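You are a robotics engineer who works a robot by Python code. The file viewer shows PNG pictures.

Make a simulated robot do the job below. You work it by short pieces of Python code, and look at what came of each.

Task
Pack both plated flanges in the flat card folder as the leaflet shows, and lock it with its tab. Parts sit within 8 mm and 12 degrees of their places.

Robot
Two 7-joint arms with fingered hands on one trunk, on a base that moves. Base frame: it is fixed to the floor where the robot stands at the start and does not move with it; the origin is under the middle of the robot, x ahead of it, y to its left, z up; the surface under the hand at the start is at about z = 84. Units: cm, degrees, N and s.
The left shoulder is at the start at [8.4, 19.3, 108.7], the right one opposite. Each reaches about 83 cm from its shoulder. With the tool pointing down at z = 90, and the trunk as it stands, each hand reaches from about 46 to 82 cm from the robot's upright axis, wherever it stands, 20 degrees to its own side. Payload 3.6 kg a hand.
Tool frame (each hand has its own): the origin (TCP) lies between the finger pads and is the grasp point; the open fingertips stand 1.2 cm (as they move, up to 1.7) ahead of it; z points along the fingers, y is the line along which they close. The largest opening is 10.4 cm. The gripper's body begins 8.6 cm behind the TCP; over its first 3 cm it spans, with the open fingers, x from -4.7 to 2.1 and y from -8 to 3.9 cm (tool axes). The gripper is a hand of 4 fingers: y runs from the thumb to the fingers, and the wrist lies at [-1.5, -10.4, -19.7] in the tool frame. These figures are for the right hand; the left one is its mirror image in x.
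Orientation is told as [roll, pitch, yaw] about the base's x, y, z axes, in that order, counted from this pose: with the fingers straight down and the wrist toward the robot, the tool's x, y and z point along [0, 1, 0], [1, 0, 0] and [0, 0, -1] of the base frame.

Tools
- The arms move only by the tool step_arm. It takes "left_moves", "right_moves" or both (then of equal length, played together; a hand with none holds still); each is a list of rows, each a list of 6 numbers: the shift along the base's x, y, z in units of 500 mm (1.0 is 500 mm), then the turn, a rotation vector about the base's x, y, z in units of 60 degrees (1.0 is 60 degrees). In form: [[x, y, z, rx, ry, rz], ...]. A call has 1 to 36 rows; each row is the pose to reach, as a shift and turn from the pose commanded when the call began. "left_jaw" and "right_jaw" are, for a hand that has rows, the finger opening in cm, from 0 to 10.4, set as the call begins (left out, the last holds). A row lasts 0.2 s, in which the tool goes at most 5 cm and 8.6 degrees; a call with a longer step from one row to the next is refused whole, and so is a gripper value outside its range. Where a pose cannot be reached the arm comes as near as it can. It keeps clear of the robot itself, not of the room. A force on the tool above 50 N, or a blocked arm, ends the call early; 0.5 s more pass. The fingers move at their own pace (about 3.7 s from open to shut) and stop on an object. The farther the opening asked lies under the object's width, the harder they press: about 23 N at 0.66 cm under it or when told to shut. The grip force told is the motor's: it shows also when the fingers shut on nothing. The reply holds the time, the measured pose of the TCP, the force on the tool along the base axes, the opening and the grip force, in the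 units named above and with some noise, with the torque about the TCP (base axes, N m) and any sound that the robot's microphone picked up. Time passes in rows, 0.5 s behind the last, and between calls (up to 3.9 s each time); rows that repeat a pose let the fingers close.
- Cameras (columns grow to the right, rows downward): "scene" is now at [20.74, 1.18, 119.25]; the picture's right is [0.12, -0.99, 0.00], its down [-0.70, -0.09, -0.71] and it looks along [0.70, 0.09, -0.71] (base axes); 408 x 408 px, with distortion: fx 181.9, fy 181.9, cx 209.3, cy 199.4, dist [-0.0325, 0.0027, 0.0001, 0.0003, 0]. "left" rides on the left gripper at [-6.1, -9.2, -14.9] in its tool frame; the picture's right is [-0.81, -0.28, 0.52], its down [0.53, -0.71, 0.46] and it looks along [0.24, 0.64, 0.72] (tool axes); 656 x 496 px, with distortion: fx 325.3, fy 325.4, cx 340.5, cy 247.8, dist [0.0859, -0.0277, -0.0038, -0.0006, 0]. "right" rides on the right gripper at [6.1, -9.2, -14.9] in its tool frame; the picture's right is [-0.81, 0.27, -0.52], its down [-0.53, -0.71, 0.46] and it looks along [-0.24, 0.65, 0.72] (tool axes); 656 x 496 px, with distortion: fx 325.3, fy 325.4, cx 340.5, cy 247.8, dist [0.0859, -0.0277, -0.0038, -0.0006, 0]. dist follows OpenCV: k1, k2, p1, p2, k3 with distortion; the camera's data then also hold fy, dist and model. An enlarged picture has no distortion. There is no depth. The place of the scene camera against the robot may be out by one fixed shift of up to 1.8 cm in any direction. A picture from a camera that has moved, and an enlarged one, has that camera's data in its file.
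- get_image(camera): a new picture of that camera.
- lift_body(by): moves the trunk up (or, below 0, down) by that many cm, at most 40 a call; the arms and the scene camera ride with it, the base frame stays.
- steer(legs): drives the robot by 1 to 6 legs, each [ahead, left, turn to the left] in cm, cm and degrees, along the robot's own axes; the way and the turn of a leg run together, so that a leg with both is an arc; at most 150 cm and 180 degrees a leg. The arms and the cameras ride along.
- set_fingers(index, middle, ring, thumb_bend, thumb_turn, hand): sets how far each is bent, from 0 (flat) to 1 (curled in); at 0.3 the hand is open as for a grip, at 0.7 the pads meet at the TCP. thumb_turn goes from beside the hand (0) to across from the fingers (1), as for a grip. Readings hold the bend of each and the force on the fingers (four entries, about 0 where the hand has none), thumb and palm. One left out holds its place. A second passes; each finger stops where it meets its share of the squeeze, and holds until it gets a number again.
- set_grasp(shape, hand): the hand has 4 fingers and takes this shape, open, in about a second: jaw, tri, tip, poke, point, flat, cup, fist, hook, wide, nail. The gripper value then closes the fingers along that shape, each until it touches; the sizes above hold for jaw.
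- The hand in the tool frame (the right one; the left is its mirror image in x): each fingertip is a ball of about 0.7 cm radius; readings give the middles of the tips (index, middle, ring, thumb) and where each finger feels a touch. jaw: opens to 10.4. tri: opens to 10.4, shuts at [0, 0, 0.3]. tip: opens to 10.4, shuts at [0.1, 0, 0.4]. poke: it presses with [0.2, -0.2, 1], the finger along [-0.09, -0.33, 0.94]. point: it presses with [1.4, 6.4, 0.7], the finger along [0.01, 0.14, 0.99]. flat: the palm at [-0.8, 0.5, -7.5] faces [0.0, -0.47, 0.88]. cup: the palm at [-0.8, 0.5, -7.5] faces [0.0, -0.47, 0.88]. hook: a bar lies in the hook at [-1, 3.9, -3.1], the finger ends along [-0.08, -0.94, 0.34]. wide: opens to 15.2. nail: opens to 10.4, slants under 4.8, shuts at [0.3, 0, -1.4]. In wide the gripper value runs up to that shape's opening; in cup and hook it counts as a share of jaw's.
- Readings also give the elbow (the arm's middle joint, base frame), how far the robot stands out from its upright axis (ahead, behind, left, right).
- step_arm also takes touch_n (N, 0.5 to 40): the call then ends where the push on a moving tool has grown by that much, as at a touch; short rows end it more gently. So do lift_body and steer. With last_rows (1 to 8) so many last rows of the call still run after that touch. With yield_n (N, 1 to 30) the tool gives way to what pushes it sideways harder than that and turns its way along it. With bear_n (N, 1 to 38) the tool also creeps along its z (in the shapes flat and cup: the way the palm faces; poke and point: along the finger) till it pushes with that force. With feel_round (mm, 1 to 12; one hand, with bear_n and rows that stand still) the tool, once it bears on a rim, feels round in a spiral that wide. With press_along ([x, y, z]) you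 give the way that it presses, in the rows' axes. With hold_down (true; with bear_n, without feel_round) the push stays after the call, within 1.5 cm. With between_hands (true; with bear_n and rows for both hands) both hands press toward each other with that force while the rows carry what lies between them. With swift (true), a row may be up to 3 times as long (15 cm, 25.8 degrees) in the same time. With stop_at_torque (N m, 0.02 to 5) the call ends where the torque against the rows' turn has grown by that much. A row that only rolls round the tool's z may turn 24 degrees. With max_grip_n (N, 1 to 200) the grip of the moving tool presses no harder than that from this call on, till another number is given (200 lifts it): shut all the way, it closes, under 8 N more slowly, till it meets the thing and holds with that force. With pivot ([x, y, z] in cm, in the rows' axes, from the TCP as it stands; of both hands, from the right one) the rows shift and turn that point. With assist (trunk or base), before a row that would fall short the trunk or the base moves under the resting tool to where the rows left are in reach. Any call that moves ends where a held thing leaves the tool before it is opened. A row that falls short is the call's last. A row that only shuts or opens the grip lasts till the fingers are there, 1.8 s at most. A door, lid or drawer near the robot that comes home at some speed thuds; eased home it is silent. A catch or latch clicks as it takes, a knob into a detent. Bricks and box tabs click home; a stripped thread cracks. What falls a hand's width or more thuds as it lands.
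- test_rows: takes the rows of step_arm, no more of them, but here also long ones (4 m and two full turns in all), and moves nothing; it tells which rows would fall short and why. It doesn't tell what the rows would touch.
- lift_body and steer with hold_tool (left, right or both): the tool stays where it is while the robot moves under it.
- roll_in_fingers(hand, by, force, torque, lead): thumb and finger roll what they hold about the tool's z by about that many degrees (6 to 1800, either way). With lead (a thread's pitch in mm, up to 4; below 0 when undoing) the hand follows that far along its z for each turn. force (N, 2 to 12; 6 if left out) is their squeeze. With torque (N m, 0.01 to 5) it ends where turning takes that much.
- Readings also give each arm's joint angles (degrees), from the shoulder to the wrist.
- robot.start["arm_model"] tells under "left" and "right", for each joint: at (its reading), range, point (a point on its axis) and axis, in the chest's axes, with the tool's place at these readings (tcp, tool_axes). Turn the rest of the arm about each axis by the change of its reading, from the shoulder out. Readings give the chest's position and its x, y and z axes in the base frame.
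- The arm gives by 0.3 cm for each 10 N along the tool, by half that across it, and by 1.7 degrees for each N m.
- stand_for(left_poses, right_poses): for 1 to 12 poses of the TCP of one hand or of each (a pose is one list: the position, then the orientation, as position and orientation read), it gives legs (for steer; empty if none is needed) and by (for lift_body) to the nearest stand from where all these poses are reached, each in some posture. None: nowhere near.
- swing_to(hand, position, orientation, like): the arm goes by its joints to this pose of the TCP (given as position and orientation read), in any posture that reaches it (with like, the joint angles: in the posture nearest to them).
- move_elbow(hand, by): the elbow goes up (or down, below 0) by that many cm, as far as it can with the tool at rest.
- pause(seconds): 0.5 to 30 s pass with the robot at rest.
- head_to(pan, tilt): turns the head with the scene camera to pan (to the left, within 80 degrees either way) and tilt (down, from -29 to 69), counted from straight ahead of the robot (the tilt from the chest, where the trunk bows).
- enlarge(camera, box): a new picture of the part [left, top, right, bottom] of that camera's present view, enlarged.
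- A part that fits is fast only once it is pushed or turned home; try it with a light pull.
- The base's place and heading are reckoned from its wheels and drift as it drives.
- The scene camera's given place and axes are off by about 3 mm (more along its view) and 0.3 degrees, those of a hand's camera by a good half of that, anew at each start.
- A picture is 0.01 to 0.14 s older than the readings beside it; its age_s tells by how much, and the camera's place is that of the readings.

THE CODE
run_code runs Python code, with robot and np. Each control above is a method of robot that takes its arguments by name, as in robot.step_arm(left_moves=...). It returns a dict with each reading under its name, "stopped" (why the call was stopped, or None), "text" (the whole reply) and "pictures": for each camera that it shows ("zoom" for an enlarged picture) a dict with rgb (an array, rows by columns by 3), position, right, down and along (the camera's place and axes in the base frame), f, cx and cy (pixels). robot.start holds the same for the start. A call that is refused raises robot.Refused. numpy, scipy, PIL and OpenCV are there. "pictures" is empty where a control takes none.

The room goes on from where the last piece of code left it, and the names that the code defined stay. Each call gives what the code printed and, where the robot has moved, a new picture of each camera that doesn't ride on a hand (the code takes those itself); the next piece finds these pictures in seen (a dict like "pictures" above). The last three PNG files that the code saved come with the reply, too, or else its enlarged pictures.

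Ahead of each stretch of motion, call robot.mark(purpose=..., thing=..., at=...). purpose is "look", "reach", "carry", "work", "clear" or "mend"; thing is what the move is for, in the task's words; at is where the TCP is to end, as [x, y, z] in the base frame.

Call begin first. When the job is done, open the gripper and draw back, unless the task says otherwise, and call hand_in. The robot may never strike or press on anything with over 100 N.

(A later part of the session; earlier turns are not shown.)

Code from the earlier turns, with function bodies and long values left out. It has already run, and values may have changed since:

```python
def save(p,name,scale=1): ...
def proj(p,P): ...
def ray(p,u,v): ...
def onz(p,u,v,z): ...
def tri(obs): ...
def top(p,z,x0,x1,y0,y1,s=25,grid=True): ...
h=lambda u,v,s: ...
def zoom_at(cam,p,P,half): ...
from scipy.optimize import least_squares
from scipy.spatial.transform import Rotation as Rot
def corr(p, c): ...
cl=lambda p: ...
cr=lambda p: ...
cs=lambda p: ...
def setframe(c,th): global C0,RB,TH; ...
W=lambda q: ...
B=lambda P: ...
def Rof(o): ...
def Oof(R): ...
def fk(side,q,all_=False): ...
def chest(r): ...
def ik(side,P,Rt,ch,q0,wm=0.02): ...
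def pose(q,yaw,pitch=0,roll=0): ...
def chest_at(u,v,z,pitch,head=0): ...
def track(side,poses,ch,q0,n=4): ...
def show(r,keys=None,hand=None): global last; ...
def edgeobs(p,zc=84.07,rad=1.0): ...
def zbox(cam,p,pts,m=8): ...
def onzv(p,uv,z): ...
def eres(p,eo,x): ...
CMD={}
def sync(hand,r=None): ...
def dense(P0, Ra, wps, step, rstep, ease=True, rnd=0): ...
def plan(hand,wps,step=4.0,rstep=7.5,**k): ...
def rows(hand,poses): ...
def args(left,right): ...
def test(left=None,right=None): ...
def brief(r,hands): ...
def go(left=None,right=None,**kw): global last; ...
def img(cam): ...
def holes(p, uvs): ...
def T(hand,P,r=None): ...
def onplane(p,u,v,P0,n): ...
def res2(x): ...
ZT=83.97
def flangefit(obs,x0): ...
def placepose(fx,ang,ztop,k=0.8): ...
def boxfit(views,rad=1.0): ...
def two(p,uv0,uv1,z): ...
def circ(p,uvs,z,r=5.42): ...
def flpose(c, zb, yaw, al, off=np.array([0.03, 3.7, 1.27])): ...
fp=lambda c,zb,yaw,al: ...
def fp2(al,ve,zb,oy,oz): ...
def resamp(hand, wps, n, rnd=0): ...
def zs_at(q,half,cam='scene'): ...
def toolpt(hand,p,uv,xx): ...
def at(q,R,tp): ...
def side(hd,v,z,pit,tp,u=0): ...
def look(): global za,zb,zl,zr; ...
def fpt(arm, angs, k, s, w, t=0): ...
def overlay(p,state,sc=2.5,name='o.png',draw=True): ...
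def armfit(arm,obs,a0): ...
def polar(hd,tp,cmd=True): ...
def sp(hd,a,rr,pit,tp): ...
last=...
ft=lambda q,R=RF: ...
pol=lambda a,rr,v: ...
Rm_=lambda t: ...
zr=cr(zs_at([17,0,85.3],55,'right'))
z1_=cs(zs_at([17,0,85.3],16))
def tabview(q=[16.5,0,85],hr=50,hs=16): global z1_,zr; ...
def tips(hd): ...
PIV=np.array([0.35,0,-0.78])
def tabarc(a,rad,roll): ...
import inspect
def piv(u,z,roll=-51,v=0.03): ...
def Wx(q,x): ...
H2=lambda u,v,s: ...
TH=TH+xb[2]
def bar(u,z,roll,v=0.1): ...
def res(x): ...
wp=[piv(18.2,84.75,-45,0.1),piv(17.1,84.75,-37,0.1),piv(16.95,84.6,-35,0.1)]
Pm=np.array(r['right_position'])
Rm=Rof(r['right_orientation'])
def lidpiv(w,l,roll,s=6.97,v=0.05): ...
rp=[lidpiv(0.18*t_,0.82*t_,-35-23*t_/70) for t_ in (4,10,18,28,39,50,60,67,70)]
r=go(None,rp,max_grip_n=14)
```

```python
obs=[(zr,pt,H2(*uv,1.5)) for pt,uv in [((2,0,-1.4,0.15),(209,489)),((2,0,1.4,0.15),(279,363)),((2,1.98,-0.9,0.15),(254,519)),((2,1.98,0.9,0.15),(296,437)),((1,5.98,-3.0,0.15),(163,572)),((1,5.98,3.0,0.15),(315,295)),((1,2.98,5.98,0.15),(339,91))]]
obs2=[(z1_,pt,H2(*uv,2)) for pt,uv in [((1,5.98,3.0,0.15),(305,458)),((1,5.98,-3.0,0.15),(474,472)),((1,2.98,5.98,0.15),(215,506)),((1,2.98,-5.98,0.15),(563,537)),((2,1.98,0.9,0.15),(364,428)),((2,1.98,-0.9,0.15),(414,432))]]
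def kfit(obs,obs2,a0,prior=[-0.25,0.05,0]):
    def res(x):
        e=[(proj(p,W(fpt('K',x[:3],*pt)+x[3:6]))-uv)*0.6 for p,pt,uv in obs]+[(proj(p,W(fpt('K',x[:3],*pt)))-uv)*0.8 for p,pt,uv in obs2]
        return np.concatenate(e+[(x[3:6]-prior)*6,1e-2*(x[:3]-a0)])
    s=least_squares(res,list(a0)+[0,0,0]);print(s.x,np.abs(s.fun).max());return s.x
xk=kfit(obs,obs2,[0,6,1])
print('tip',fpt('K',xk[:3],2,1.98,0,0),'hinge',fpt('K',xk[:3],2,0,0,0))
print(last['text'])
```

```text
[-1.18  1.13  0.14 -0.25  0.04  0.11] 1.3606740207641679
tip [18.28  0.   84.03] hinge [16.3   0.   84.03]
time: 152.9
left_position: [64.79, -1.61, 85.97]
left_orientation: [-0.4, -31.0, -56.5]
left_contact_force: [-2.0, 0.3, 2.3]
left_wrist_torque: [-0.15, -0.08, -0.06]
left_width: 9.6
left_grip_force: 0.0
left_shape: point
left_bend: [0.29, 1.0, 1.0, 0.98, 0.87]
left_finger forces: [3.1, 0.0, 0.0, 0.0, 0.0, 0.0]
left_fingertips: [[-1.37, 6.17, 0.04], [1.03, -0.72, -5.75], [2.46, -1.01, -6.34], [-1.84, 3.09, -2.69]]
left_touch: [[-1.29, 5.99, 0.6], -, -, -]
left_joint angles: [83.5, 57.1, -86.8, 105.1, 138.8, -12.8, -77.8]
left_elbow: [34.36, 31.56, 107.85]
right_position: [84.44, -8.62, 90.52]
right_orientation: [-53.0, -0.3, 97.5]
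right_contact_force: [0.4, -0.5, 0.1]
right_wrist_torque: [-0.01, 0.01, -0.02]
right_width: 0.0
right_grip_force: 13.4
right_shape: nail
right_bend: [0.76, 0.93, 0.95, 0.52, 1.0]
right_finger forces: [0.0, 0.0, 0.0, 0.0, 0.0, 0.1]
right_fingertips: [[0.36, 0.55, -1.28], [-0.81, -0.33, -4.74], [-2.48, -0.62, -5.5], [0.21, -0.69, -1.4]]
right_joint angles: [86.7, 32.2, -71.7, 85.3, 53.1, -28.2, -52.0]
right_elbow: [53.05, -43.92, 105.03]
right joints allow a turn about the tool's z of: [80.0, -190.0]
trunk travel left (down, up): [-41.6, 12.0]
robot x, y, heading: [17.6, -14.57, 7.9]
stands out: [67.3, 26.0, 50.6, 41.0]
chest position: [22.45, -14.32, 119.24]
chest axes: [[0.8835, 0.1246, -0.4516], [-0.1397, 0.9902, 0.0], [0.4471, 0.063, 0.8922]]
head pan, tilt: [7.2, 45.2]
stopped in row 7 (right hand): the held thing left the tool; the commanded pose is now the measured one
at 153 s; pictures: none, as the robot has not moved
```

```python
import linecache
sync('left',last)
ks=sorted([k for k in linecache.cache if k.startswith('code') and k[4:].isdigit()],key=lambda k:int(k[4:]))
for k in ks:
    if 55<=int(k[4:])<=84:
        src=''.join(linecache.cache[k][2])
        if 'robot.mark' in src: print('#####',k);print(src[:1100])
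```

```text
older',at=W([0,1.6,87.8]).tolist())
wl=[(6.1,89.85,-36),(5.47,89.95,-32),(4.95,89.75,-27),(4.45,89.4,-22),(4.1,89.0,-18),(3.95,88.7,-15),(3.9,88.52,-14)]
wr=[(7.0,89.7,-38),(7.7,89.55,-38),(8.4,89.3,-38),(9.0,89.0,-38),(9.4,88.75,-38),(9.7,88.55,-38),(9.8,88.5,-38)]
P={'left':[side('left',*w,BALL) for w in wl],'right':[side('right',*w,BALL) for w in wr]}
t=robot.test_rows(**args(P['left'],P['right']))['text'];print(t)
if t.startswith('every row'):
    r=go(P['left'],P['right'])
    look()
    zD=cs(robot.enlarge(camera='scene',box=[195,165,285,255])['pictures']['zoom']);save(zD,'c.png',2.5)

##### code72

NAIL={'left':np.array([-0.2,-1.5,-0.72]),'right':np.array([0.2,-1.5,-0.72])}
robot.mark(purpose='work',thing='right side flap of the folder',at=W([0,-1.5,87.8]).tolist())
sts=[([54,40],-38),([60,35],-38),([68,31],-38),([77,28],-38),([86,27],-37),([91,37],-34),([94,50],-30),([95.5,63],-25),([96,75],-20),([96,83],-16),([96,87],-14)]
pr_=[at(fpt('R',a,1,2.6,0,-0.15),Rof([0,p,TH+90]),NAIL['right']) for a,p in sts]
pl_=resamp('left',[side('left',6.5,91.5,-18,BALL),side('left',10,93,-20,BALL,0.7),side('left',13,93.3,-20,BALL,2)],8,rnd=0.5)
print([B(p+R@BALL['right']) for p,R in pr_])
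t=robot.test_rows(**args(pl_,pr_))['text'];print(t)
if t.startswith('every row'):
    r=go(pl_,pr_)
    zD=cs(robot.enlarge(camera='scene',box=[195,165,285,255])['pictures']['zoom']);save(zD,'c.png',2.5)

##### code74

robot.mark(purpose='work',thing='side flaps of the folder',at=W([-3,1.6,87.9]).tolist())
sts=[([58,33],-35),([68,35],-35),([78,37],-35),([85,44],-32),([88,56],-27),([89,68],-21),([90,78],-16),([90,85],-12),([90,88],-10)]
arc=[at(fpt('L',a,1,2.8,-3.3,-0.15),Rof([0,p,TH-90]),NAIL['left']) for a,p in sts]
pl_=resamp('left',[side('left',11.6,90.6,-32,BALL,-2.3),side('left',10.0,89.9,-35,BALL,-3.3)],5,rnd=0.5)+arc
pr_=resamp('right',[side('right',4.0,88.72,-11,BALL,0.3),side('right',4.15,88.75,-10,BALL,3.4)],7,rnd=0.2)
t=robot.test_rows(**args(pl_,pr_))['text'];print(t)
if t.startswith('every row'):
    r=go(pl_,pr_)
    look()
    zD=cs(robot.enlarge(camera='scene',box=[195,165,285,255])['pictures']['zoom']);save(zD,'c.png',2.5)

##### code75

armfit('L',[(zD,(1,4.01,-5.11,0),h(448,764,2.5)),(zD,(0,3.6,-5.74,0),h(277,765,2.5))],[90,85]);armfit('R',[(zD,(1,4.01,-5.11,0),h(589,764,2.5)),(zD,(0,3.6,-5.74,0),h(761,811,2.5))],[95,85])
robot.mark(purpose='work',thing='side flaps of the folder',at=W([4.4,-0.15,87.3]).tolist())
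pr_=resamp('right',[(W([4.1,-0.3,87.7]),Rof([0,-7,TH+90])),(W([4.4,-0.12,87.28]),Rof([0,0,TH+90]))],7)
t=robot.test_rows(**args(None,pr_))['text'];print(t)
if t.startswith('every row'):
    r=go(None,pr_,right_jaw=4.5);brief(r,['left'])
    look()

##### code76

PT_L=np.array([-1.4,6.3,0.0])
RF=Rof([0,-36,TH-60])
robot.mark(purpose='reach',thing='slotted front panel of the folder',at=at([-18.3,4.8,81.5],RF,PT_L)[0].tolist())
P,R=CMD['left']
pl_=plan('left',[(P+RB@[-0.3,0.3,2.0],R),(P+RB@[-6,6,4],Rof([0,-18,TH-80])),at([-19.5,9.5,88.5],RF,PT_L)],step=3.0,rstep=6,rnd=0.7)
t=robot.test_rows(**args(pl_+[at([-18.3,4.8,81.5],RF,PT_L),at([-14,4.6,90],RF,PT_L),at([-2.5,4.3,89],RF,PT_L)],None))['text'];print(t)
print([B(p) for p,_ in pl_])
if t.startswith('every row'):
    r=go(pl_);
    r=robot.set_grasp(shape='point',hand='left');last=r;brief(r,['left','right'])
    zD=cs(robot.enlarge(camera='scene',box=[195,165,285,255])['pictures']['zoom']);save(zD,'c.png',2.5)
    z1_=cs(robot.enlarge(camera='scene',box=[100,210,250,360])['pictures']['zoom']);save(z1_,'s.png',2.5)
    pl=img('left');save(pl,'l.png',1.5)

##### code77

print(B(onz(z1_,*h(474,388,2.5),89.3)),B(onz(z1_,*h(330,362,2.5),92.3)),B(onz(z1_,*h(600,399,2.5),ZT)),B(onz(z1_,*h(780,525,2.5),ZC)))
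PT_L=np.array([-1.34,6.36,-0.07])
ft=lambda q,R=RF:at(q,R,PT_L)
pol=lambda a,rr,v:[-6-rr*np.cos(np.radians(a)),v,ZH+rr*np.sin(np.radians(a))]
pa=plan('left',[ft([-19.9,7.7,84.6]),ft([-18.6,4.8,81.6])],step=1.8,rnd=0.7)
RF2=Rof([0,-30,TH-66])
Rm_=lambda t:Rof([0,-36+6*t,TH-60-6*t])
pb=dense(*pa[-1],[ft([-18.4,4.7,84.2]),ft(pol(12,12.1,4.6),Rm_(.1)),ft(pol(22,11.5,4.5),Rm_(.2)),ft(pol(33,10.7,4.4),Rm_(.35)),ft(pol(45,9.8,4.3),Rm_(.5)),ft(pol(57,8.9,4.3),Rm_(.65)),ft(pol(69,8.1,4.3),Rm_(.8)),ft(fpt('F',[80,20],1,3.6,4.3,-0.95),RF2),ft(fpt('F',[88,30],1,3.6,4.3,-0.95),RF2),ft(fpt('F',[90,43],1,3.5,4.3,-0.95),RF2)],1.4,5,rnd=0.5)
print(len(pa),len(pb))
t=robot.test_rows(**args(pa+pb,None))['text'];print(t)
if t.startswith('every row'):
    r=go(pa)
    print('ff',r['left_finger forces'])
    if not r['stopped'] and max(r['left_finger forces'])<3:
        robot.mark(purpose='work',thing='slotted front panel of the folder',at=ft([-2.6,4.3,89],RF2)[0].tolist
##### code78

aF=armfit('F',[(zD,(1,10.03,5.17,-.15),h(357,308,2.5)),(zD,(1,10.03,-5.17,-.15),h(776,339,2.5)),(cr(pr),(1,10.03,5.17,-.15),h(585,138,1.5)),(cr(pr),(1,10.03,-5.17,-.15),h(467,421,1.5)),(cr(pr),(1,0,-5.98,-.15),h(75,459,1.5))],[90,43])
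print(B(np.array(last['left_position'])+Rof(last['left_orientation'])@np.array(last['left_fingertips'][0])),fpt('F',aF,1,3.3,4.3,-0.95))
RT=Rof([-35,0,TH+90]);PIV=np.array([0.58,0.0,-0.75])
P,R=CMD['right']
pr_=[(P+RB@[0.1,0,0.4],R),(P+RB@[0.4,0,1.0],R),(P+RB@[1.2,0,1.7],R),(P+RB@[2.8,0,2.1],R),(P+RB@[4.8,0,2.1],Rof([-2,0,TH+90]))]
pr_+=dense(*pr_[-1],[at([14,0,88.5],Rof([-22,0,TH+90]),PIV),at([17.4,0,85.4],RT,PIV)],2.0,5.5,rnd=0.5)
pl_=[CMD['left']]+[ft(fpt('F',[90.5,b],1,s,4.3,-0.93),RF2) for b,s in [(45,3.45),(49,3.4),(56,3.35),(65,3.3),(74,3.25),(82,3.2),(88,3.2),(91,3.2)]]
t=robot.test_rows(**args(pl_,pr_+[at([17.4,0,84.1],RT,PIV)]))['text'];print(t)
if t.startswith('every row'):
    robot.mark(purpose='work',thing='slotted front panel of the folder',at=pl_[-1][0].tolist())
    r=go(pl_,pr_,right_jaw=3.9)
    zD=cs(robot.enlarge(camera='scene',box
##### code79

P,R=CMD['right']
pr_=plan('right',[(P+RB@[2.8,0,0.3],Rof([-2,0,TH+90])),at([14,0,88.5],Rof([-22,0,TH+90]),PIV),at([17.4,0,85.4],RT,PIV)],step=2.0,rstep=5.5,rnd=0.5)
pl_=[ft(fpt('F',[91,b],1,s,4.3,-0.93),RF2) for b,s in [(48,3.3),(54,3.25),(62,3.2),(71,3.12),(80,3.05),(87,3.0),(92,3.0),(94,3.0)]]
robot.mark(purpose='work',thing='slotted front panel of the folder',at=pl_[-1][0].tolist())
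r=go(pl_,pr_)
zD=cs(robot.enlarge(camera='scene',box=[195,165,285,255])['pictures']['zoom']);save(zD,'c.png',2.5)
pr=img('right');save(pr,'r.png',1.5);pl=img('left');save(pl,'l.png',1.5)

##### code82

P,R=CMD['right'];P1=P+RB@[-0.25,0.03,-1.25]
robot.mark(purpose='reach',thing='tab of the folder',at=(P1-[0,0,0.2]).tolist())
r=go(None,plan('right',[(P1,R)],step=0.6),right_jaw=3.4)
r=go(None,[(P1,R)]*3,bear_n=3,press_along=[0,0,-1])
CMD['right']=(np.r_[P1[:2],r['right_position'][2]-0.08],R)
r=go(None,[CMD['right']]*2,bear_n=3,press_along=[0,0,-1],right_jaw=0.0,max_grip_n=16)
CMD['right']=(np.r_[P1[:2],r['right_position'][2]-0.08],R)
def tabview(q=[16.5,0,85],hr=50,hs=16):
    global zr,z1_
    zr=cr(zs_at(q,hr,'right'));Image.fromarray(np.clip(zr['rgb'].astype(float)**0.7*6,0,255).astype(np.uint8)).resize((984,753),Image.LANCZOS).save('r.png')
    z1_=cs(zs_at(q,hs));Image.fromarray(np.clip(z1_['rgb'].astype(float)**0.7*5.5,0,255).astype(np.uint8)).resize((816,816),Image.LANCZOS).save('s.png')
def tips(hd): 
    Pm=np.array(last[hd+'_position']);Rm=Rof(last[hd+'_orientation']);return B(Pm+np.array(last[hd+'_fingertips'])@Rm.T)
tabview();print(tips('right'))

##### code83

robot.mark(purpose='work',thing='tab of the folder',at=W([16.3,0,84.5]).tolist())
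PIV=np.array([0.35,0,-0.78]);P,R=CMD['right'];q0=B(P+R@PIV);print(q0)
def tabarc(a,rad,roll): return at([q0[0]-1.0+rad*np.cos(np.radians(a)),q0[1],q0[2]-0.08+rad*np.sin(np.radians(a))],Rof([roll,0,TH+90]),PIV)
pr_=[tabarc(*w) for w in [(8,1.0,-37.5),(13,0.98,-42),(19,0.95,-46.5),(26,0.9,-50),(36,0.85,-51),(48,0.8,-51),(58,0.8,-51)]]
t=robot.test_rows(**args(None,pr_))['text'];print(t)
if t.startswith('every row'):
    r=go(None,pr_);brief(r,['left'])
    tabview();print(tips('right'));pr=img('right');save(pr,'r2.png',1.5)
at 153 s; pictures: none, as the robot has not moved
```

```python
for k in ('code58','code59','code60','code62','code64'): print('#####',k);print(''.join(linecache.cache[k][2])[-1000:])
print([j['range'] for j in robot.start['arm_model']['right']['joints']] if 'joints' in robot.start['arm_model']['right'] else robot.start['arm_model']['right'])
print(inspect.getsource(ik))
IDX=np.array([0.27,2.1,-1.42])
for o in ([0,8,0],[0,8,10],[0,8,20],[0,8,35],[0,15,20],[0,-25,20],[0,-25,5],[-15,0,75],[0,0,60]):
    t=robot.test_rows(**args(None,[at([18.9,0,84.8],Rof([o[0],o[1],TH+o[2]]),IDX)]))['text'];print(o,t[:200].split('\n')[0])
```

```text
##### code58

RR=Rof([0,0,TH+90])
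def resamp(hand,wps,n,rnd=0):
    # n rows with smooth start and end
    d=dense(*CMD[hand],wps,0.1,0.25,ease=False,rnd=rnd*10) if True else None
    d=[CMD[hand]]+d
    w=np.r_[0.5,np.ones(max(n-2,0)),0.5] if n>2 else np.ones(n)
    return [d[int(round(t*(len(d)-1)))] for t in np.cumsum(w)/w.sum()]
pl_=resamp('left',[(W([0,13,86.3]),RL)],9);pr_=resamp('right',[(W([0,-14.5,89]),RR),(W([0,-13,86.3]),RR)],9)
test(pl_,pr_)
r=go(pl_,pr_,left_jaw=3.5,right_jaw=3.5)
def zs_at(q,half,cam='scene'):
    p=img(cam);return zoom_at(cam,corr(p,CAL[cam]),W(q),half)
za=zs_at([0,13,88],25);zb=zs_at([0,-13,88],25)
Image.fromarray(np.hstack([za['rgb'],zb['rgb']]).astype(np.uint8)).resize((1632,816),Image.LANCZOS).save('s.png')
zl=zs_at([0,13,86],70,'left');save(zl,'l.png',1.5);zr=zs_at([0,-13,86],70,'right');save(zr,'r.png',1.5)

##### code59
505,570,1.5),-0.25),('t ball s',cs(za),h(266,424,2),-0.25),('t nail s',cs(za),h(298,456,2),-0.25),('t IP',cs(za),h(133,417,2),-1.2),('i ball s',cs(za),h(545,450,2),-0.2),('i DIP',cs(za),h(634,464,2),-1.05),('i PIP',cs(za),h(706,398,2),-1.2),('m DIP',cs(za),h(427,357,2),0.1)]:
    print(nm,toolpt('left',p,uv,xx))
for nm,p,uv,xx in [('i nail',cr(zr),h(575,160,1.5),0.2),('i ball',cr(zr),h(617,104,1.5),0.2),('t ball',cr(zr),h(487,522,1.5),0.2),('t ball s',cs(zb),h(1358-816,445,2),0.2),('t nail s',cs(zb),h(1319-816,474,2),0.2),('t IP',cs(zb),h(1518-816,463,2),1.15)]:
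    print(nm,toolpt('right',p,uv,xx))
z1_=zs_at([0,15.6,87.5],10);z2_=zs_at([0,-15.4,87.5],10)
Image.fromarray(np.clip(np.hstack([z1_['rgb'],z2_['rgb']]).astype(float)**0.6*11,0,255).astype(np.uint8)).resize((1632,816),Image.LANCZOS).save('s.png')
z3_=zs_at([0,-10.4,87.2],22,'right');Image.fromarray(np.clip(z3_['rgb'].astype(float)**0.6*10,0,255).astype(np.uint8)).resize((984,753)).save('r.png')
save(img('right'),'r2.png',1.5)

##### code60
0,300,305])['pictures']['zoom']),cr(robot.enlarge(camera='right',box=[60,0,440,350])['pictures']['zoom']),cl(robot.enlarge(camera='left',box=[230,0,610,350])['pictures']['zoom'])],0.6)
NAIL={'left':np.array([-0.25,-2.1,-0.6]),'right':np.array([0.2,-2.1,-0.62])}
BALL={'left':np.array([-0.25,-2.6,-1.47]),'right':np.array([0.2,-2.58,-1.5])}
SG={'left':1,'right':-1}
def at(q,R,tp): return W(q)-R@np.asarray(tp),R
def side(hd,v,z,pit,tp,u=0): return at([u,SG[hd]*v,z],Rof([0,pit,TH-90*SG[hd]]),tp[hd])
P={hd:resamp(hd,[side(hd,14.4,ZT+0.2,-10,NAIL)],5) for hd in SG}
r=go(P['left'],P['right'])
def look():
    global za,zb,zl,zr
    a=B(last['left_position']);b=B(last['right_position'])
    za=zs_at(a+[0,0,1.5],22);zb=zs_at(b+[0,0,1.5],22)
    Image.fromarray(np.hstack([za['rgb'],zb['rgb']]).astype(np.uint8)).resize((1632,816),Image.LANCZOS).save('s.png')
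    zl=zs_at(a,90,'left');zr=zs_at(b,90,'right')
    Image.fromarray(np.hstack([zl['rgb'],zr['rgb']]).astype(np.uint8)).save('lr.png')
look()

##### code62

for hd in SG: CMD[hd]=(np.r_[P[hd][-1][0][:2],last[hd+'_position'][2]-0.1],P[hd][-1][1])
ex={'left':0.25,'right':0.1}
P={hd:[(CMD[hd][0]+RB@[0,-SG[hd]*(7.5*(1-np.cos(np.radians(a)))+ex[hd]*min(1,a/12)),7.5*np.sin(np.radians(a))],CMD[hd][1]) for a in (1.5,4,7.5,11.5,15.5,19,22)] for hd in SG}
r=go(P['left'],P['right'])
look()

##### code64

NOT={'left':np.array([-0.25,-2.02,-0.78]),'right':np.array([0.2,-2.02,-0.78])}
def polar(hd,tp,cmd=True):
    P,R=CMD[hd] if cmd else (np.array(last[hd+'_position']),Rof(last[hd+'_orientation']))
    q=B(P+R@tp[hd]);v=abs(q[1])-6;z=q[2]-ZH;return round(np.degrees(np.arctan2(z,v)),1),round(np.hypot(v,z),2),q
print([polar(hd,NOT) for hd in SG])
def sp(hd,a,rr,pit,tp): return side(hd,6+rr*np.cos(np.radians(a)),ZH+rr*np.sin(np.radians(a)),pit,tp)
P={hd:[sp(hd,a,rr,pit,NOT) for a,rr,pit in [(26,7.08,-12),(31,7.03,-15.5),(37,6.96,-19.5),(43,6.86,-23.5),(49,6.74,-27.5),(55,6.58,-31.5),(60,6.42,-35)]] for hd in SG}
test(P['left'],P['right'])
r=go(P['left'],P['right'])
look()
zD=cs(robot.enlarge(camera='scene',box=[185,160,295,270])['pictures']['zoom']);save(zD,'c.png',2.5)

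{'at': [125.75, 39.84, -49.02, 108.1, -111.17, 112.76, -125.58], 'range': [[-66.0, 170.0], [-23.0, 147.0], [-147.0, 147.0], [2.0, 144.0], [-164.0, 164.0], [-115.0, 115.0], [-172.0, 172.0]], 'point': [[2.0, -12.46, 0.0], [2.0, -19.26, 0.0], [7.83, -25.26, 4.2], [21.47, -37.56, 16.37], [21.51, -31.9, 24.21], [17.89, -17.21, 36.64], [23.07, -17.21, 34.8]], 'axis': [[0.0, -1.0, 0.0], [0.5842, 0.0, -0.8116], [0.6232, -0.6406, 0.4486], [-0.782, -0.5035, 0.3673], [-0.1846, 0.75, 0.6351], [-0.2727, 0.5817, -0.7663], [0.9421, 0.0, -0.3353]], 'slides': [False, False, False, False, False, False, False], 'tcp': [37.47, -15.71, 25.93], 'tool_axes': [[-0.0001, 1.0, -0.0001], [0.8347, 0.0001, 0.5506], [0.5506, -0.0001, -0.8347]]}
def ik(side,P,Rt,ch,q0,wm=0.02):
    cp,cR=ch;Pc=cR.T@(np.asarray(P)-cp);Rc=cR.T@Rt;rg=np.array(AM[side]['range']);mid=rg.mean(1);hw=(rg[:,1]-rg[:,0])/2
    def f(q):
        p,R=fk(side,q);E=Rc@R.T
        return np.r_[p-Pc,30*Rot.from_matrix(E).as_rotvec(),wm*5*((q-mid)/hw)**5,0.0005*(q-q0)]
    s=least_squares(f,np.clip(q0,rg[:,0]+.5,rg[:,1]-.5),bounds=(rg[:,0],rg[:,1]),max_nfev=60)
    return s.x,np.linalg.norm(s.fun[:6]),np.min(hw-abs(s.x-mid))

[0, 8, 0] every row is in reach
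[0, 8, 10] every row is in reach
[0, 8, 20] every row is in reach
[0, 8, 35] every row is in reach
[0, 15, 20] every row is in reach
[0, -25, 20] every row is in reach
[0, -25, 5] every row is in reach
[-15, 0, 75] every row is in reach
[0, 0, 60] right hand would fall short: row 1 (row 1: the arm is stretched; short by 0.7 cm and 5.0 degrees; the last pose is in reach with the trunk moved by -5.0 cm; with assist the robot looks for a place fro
at 153 s; pictures: scene
```

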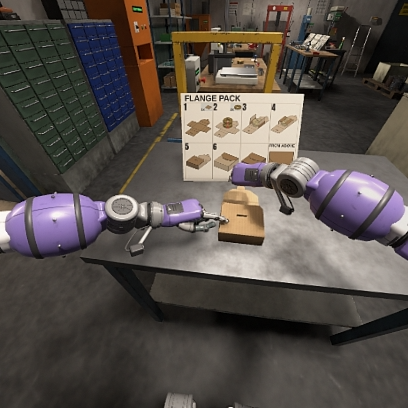

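```python
for nm,uv,xx in [('DIP',(597,268),1.1),('PIP',(682,135),1.2),('ball',(598,362),0.36),('tIP',(533,543),1.2),('tball',(590,430),0.2)]: print(nm,toolpt('right',zr,h(*uv,1.5),xx))
# leaflet plane from stereo: grid crossing seen in both
z3=cs(zs_at([22,0,86],30));save(z3,'s.png',2.5)
for uv in [(527,2),(345,447),(220,745)]: print('leaflet foot (hand cam)',B(onz(zr,*h(uv[0]-4,uv[1],1.5),ZT)))
for uv in [(20,383),(250,383),(800,385)]: print('leaflet foot (scene)',B(onz(z1_,*h(*uv,2),ZT)))
print(B(tri([(zr,*h(498,167,1.5)),(z1_,*h(100,358,2))])[0]))
```

```text
DIP [ 1.1   2.46 -1.43]
PIP [ 1.2   4.26 -3.33]
ball [ 0.36  1.16 -0.98]
tIP [ 1.2  -3.08 -2.8 ]
tball [ 0.2  -0.15 -1.15]
leaflet foot (hand cam) [18.92 17.09 83.97]
leaflet foot (hand cam) [20.8   2.43 83.97]
leaflet foot (hand cam) [21.49 -4.06 83.97]
leaflet foot (scene) [19.36 13.75 83.97]
leaflet foot (scene) [20.49  5.15 83.97]
leaflet foot (scene) [ 23.08 -15.39  83.97]
[19.63 10.78 85.21]
at 153 s; pictures: s.png
```

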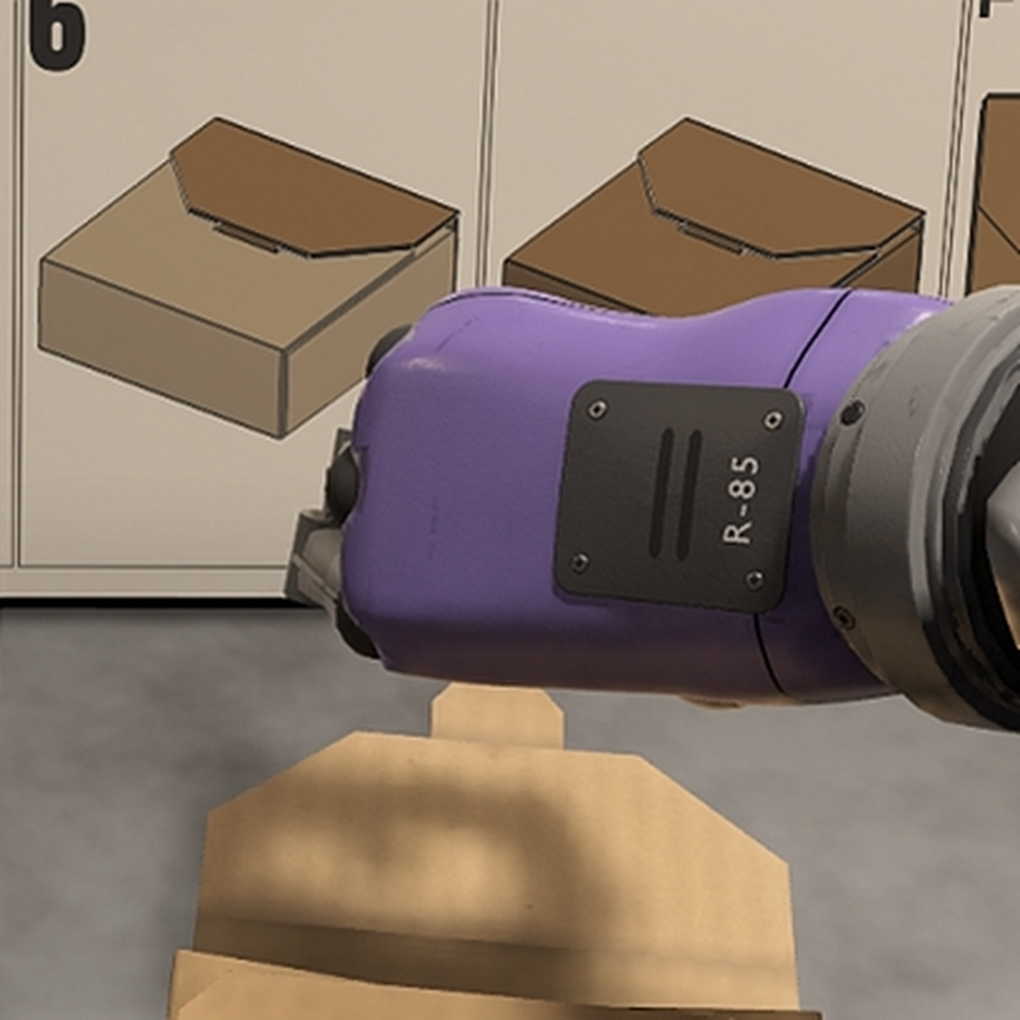

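```python
for yw in (80,85,90):
    for ro in (-10,-15,-20,-25,-30):
        t=robot.test_rows(**args(None,[at([17.2,0,84.05],Rof([ro,-3,TH+yw]),PIV)]))['text']
        if t.startswith('every'): print(yw,ro,'ok');break
        else: print(yw,ro,t.split('\n')[0][35:190])
t=robot.test_rows(**args(None,[at([17.2,0,84.05],Rof([0,-3,TH+90]),PIV)]))['text'];print(t)
```

```text
80 -10 (row 1: the arm is stretched; short by 0.6 cm and 4.0 degrees; the last pose is in reach with the trunk moved by -5.0 cm; with assist the robot looks for a
80 -15 ok
85 -10 (row 1: the arm is stretched; short by 1.0 cm and 5.0 degrees; the last pose is in reach with the trunk moved by -5.0 cm; with assist the robot looks for a
85 -15 (row 1: the arm is stretched; short by 0.4 cm and 2.0 degrees; the last pose is in reach with the trunk moved by -5.0 cm; with assist the robot looks for a
85 -20 ok
90 -10 (row 1: the arm is stretched; short by 1.4 cm and 7.0 degrees; the last pose is in reach with the trunk moved by -10.0 cm; with assist the robot looks for 
90 -15 (row 1: the arm is stretched; short by 0.8 cm and 4.0 degrees; the last pose is in reach with the trunk moved by -5.0 cm; with assist the robot looks for a
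90 -20 ok
right hand would fall short: row 1 (row 1: the arm is stretched; short by 2.3 cm and 16.0 degrees; the last pose is in reach with the trunk moved by -25.0 cm; with assist the robot looks for a place from which the rows are in reach)
right fingertips at the last pose, as now bent (base frame): [[86.6, -8.0, 84.5], [87.9, -8.8, 87.9], [89.7, -9.0, 88.6], [87.0, -9.2, 84.5]]
at 153 s; pictures: scene
```

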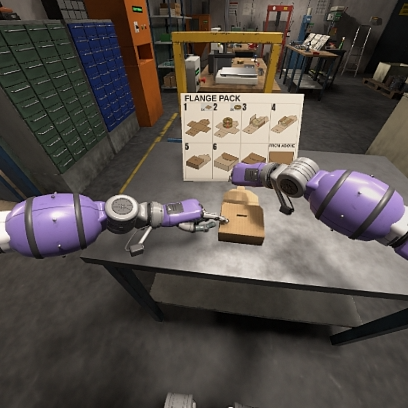

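```python
def pv(u,v,z,roll,pit=-3,yaw=88): return at([u,v,z],Rof([roll,pit,TH+yaw]),PIV)
rp=resamp('right',[pv(16.6,-0.15,87.0,-29),pv(17.15,-0.15,85.2,-22),pv(17.17,-0.15,84.15,-22)],9,0.5)
Pl,Rl=CMD['left'];lp=resamp('left',[(Pl+[0,0,-0.35],Rl)],4)
robot.mark(purpose='mend',thing='tab of the card folder',at=[float(x) for x in rp[-1][0]])
r=go(lp,rp,right_jaw=3.1)
print(tips('right'))
def touches(hd='right'):
    Pm=np.array(last[hd+'_position']);Rm=Rof(last[hd+'_orientation'])
    return [B(Pm+Rm@np.array(t_)) for t_ in last.get(hd+'_touch',[]) if t_], B(Pm+Rm@PIV)
print(touches())
tabview([17.0,0,84.6],55,20)
```

```text
> left joints allow a turn about the tool's z of: [170.0, -50.0]
  > right joints allow a turn about the tool's z of: [20.0, 0.0]
t 155.2 left B [-3.71  9.63 85.51] o [-0.5, -31.1, -56.2] F(uvz) [-0.54  0.48  4.  ] T [-0.21, -0.1, -0.04] w 0.0 g 0.1 ff [3.7, 0.0, 0.0, 0.1, 0.1, 0.0]
    tips [[-1.36, 6.27, 0.07], [1.03, -0.72, -5.75], [2.46, -1.01, -6.34], [-1.84, 3.09, -2.69]] bend [0.29, 1.0, 1.0, 0.98, 0.87] q [82.2, 56.9, -85.8, 104.6, 138.9, -13.1, -78.4]
     left_touch [[-1.41, 6.04, 0.44], None, None, None]
     left joints allow a turn about the tool's z of [170.0, -50.0]
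t 155.2 right B [17.74 -0.25 83.57] o [-21.9, -3.1, 95.4] F(uvz) [-0.55 -0.33  1.6 ] T [-0.04, 0.02, 0.01] w 3.17 g 0.1 ff [0.0, 0.0, 0.0, 0.0, 1.9, 0.0]
    tips [[0.19, 2.36, -1.43], [-0.92, -0.35, -4.59], [-2.48, -0.62, -5.5], [0.17, -2.38, -1.68]] bend [0.7, 0.93, 0.95, 0.5, 1.0] q [94.4, 9.5, -65.8, 32.0, 99.1, -51.7, -90.4]
     right_touch [None, None, None, [0.72, -2.65, -0.86]]
     right joints allow a turn about the tool's z of [20.0, 0.0]
[[17.13  2.07 84.95]
 [16.86 -0.81 88.15]
 [17.96 -1.2  89.56]
 [16.86 -2.67 84.93]]
([array([16.65, -2.88, 83.96])], array([17.13, -0.26, 84.16]))
at 155 s; pictures: scene, r.png, s.png
```

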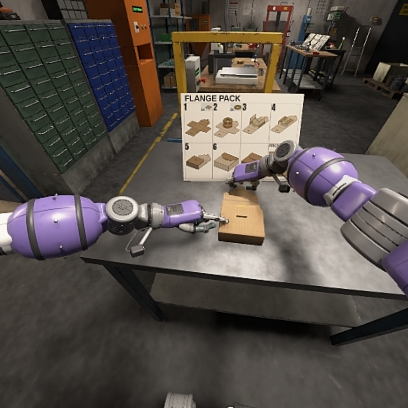

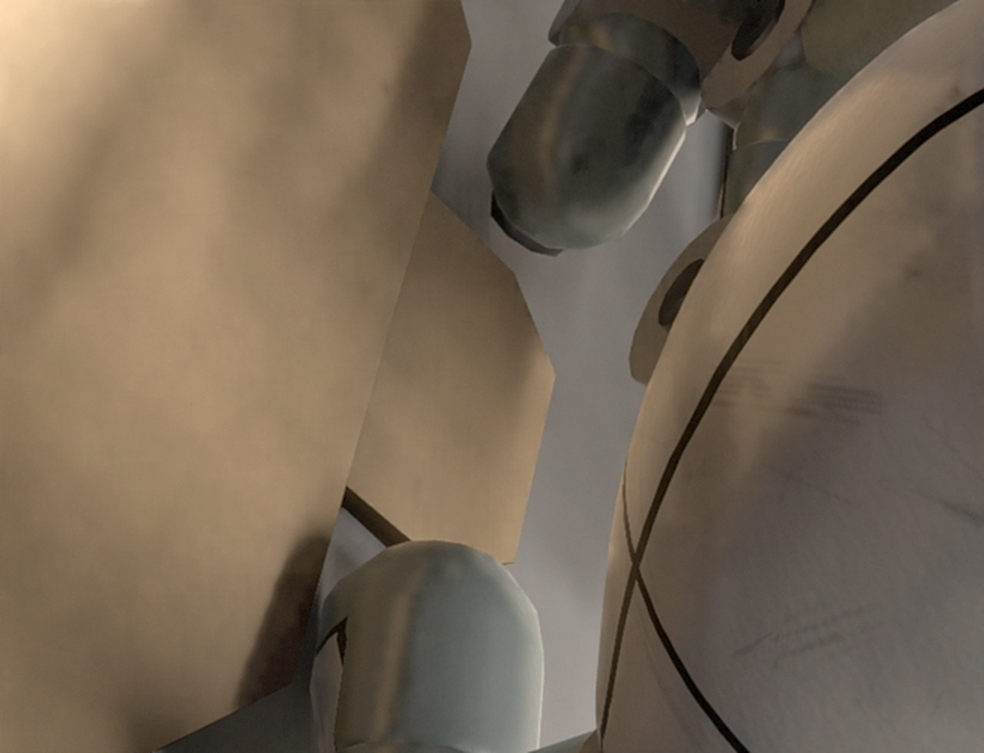

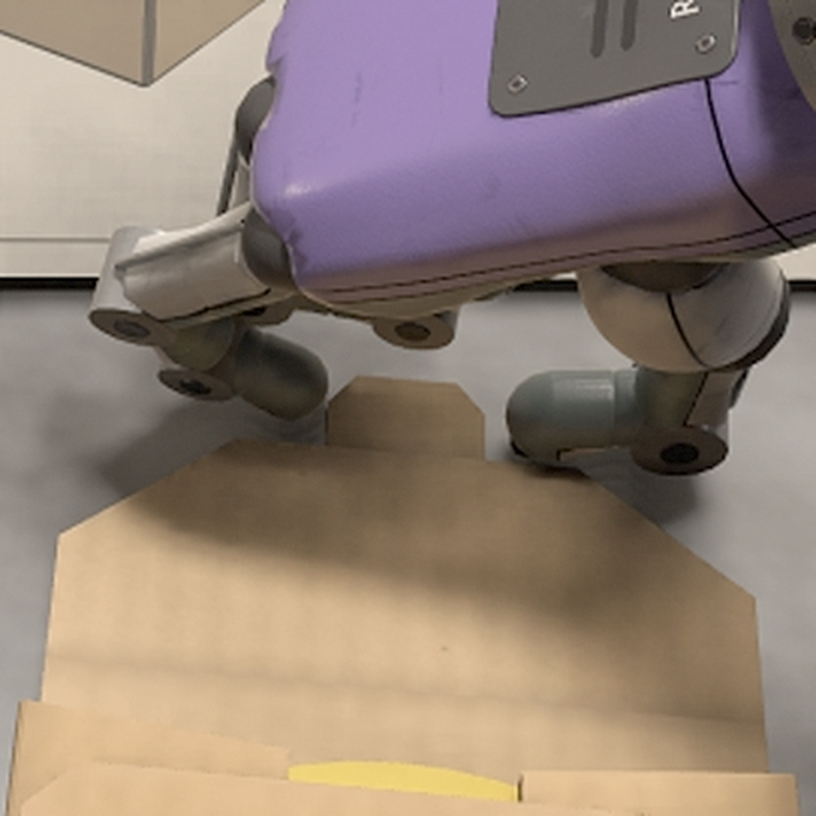

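```python
rp=[pv(17.12,0.0,84.08,-22,-2.5,89)]*3
robot.mark(purpose='reach',thing='tab of the card folder',at=[float(x) for x in rp[-1][0]])
r=go(None,rp,right_jaw=0,max_grip_n=6,bear_n=4.5,press_along=[0,0,-1])
print(tips('right'));print(touches())
tabview([17.0,0,84.6],45,13)
```

```text
> right joints allow a turn about the tool's z of: [30.0, 0.0]
t 156.3 right B [17.55  0.06 83.55] o [-21.9, -2.5, 96.4] F(uvz) [ 0.92 -0.63  3.6 ] T [-0.05, 0.05, 0.0] w 2.36 g 6.2 ff [5.0, 0.0, 0.0, 0.0, 6.3, 0.0]
    tips [[0.18, 1.84, -1.4], [-0.92, -0.25, -5.07], [-2.48, -0.71, -5.79], [0.16, -1.98, -1.45]] bend [0.72, 0.95, 0.97, 0.5, 1.0] q [94.7, 8.9, -65.8, 30.9, 99.0, -52.4, -91.4]
     right_mean force [0.42, -0.28, 3.14]
     right_touch [[0.06, 1.37, -0.71], None, None, [0.18, -1.71, -0.76]]
     right joints allow a turn about the tool's z of [30.0, 0.0]
[[16.91  1.86 84.86]
 [16.51 -0.39 88.58]
 [17.67 -0.93 89.81]
 [16.82 -1.96 84.75]]
([array([17.26,  1.41, 84.25]), array([17.06, -1.67, 84.11])], array([16.94,  0.05, 84.14]))
at 156 s; pictures: scene, r.png, s.png
```

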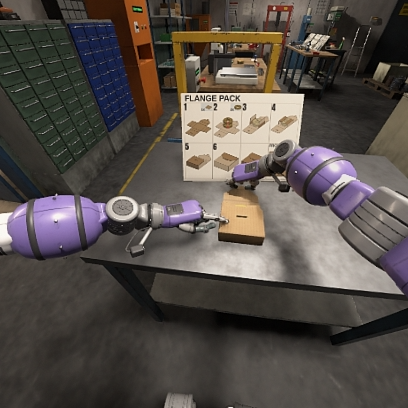

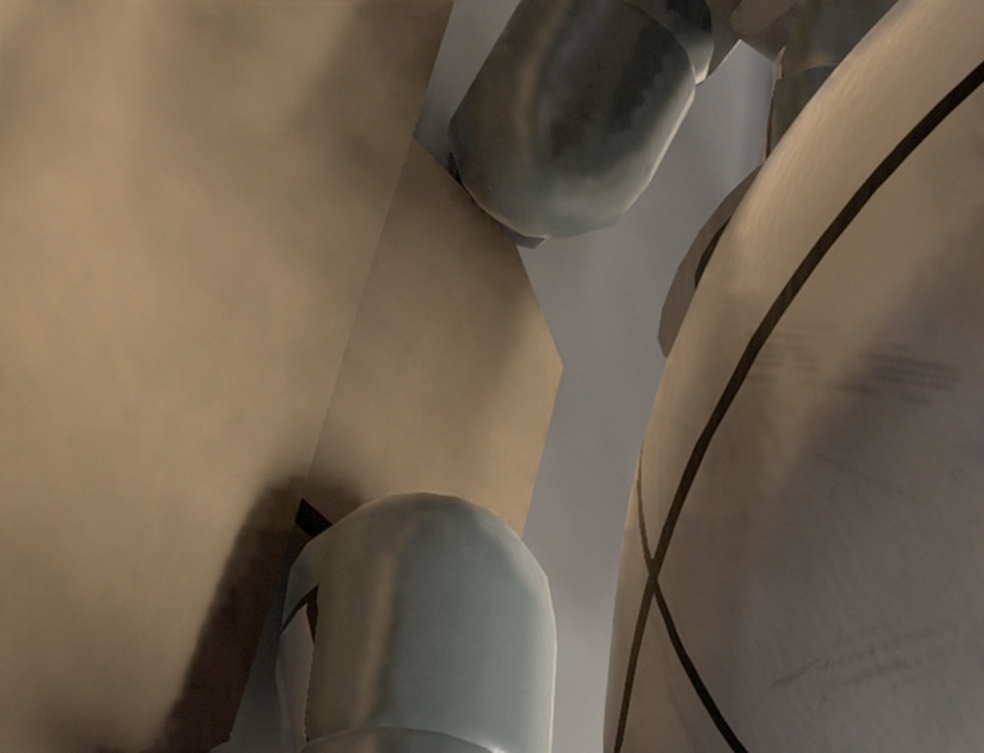

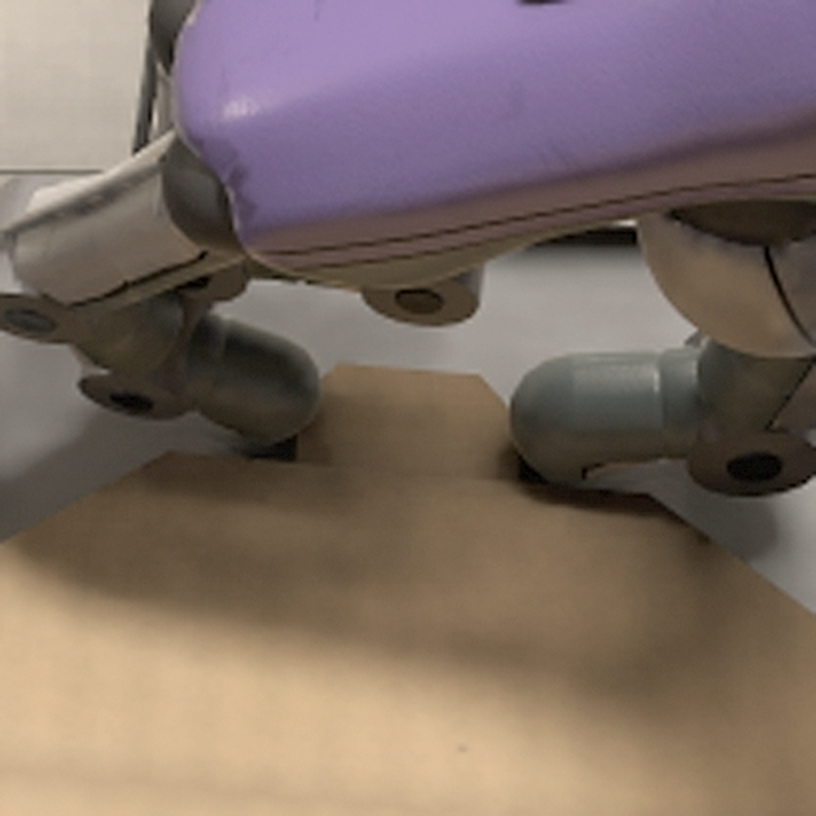

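```python
def lp_(T_,roll):
    q=fpt('K',[0.58*T_,0.42*T_],1,6.7,0,0);return pv(q[0]-0.1,0.02,q[2],roll,-2.5,89)
sq=[(2,-22),(6,-23),(12,-25.5),(20,-30),(30,-36.5),(40,-43.5),(50,-50.5),(60,-57.5),(70,-64.5),(77,-70),(80,-72)]
rp=[lp_(*w) for w in sq]
test(None,rp)
print([B(P_+R_@[6.1,-9.2,-14.9]) for P_,R_ in rp[::2]])
robot.mark(purpose='work',thing='lid of the card folder',at=[float(x) for x in rp[-1][0]])
r=go(None,rp)
print(tips('right'));print(touches())
tabview([11.0,0,91.5],110,40)
```

```text
every row is in reach
right fingertips at the last pose, as now bent (base frame): [[79.0, -7.8, 94.1], [76.2, -10.3, 96.2], [76.0, -10.8, 98.0], [79.4, -11.6, 94.0]]
[array([ 6.13, -9.46, 94.97]), array([ 5.31, -9.42, 95.89]), array([ 2.64, -9.29, 96.28]), array([-0.73, -9.11, 95.49]), array([-3.91, -8.94, 93.71]), array([-5.32, -8.86, 92.34])]
STOPPED: stopped in row 6 (right hand): the held thing left the tool; the commanded pose is now the measured one
  > right joints allow a turn about the tool's z of: [90.0, -150.0]
  > stopped in row 6 (right hand): the held thing left the tool; the commanded pose is now the measured one
t 158.6 right B [16.27 -0.08 89.3 ] o [-42.1, -2.5, 96.8] F(uvz) [-0.08 -0.59  0.6 ] T [0.01, 0.0, -0.04] w 0.0 g 0.1 ff [0.0, 0.0, 0.0, 0.0, 0.1, 0.0]
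    tips [[0.37, 0.38, -1.26], [-0.9, -0.28, -4.77], [-2.44, -0.72, -5.48], [0.2, -0.88, -1.53]] bend [0.76, 0.93, 0.95, 0.5, 1.0] q [90.8, 28.1, -71.7, 73.6, 76.1, -33.4, -65.6]
     right joints allow a turn about the tool's z of [90.0, -150.0]
[[15.16  0.29 90.  ]
 [13.74 -0.5  93.43]
 [14.39 -1.02 94.97]
 [15.08 -0.98 90.26]]
([], array([15.49, -0.08, 89.64]))
at 159 s; pictures: scene, r.png, s.png
```

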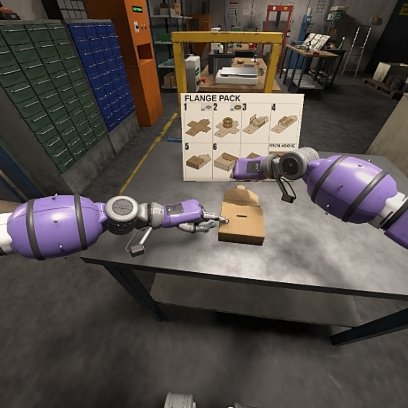

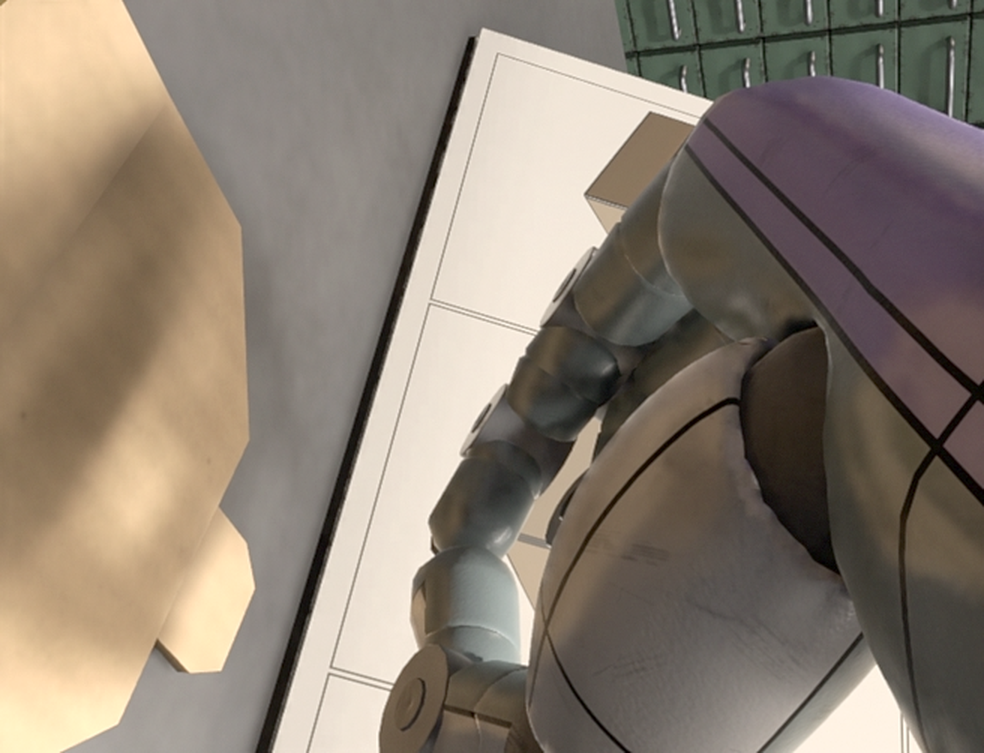

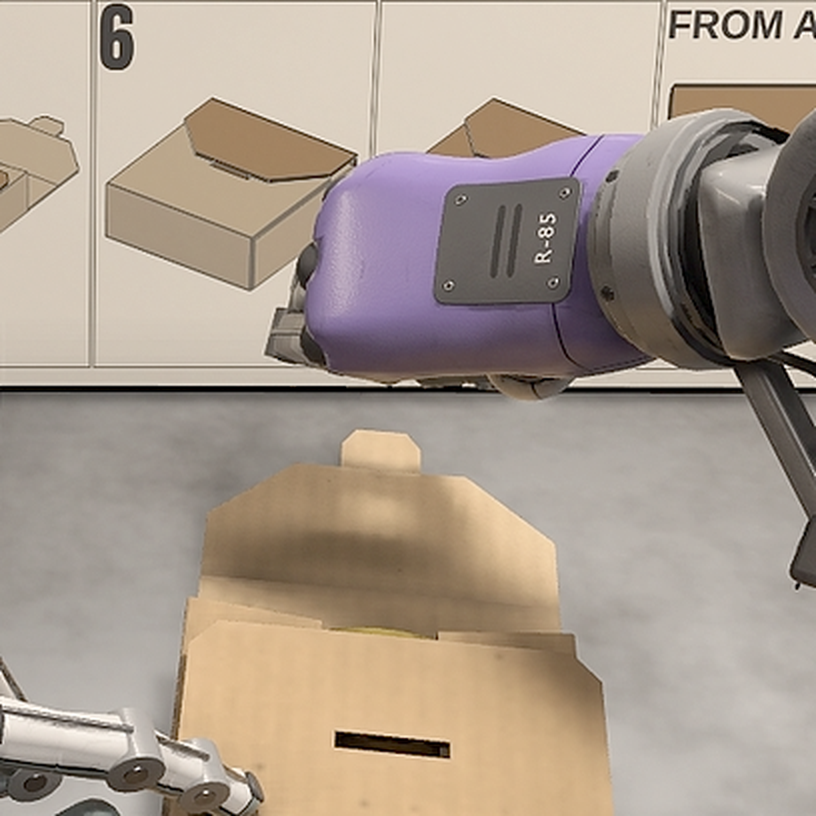

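```python
sync('left',last)
obs=[(zr,pt,H2(*uv,1.5)) for pt,uv in [((2,0,-1.4,0.15),(157,638)),((2,0,1.4,0.15),(219,507)),((2,1.98,-0.9,0.15),(221,672)),((2,1.98,0.9,0.15),(255,587)),((1,5.98,-3.0,0.15),(120,723)),((1,5.98,3.0,0.15),(249,439)),((1,2.98,5.98,0.15),(241,229))]]
obs2=[(z1_,pt,H2(*uv,2)) for pt,uv in [((1,5.98,3.0,0.15),(297,462)),((1,5.98,-3.0,0.15),(465,477)),((1,2.98,5.98,0.15),(207,513)),((1,2.98,-5.98,0.15),(555,543)),((2,1.98,0.9,0.15),(357,429)),((2,1.98,-0.9,0.15),(406,433))]]
xk=kfit(obs,obs2,[0,6,1],[-0.25,0.05,0.1])
print('tip',fpt('K',xk[:3],2,1.98,0,0),'hinge',fpt('K',xk[:3],2,0,0,0))
print(last['left_finger forces'],tips('left')[0],last['text'][-300:])
```

```text
[ 0.06  0.94  2.16 -0.25  0.09  0.05] 1.0631012697209938
tip [18.28  0.   84.34] hinge [16.3   0.   84.23]
[3.0, 0.1, 0.0, 0.1, 0.1, 0.1] [-2.54  4.29 88.97] tands out: [69.7, 26.0, 50.6, 39.1]
chest position: [22.46, -14.3, 119.24]
chest axes: [[0.8835, 0.1246, -0.4516], [-0.1397, 0.9902, -0.0001], [0.4472, 0.0632, 0.8922]]
head pan, tilt: [7.2, 45.2]
stopped in row 6 (right hand): the held thing left the tool; the commanded pose is now the measured one
at 159 s; pictures: none, as the robot has not moved
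```

```python
IDX=np.array([0.22,1.88,-1.40])
def ix(u,v,z,roll,pit,yaw): return at([u,v,z],Rof([roll,pit,TH+yaw]),IDX)
rp=resamp('right',[ix(18.3,0.6,87.6,-25,5,70),ix(19.25,0.3,85.9,-20,8,64),ix(19.3,0.3,84.85,-20,8,64)],9,0.5)
print(max(np.degrees(Rot.from_matrix(b[1]@a[1].T).magnitude()) for a,b in zip([CMD['right']]+rp,rp)))
t=robot.test_rows(**args(None,rp+[ix(18.3,0.3,85.0,-18,6,62),ix(17.6,0.3,85.8,-10,-5,53),ix(15,0.3,85.5,-5,-3,48)]))['text'];print(t)
Pl,Rl=CMD['left'];lp=resamp('left',[(Pl+[0,0,-0.3],Rl)],4)
if t.startswith('every'):
    robot.mark(purpose='mend',thing='tab of the card folder',at=[float(x) for x in rp[-1][0]])
    r=go(lp,rp,right_jaw=2.2,max_grip_n=200)
    print(tips('right'));print(touches())
    tabview([18.0,0,84.8],55,20)
```

```text
4.971235838339382
every row is in reach
right fingertips at the last pose, as now bent (base frame): [[83.5, -9.6, 85.4], [83.9, -10.9, 88.9], [84.9, -12.1, 89.8], [83.0, -10.8, 85.5]]
  > left joints allow a turn about the tool's z of: [170.0, -50.0]
  > right joints allow a turn about the tool's z of: [100.0, 0.0]
t 160.9 left B [-3.7   9.54 85.53] o [-0.6, -31.6, -56.4] F(uvz) [-0.96  0.33  4.4 ] T [-0.24, -0.12, -0.04] w 9.6 g 0.2 ff [3.9, 0.0, 0.0, 0.0, 0.1, 0.0]
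    tips [[-1.4, 6.29, 0.0], [1.03, -0.72, -5.75], [2.46, -1.01, -6.34], [-1.84, 3.09, -2.69]] bend [0.29, 1.0, 1.0, 0.98, 0.87] q [80.8, 56.6, -84.2, 104.1, 139.3, -13.7, -79.5]
     left_touch [[-1.32, 6.02, 0.35], None, None, None]
     left joints allow a turn about the tool's z of [170.0, -50.0]
t 160.9 right B [19.03 -1.83 84.1 ] o [-19.9, 7.8, 71.9] F(uvz) [-0.16  1.03  0.1 ] T [0.0, 0.02, 0.03] w 2.2 g 0.1 ff [0.1, 0.0, 0.0, 0.1, 0.0, 0.0]
    tips [[0.34, 1.75, -1.4], [-0.91, -0.29, -4.69], [-2.44, -0.72, -5.48], [0.27, -1.88, -1.51]] bend [0.72, 0.93, 0.95, 0.5, 1.0] q [97.5, 7.4, -72.3, 36.6, 72.2, -49.3, -46.4]
     right joints allow a turn about the tool's z of [100.0, 0.0]
[[19.14  0.23 85.05]
 [18.52 -1.19 88.82]
 [19.46 -1.92 90.13]
 [17.61 -3.01 85.67]]
([], array([18.54, -1.49, 84.71]))
at 161 s; pictures: scene, r.png, s.png
```

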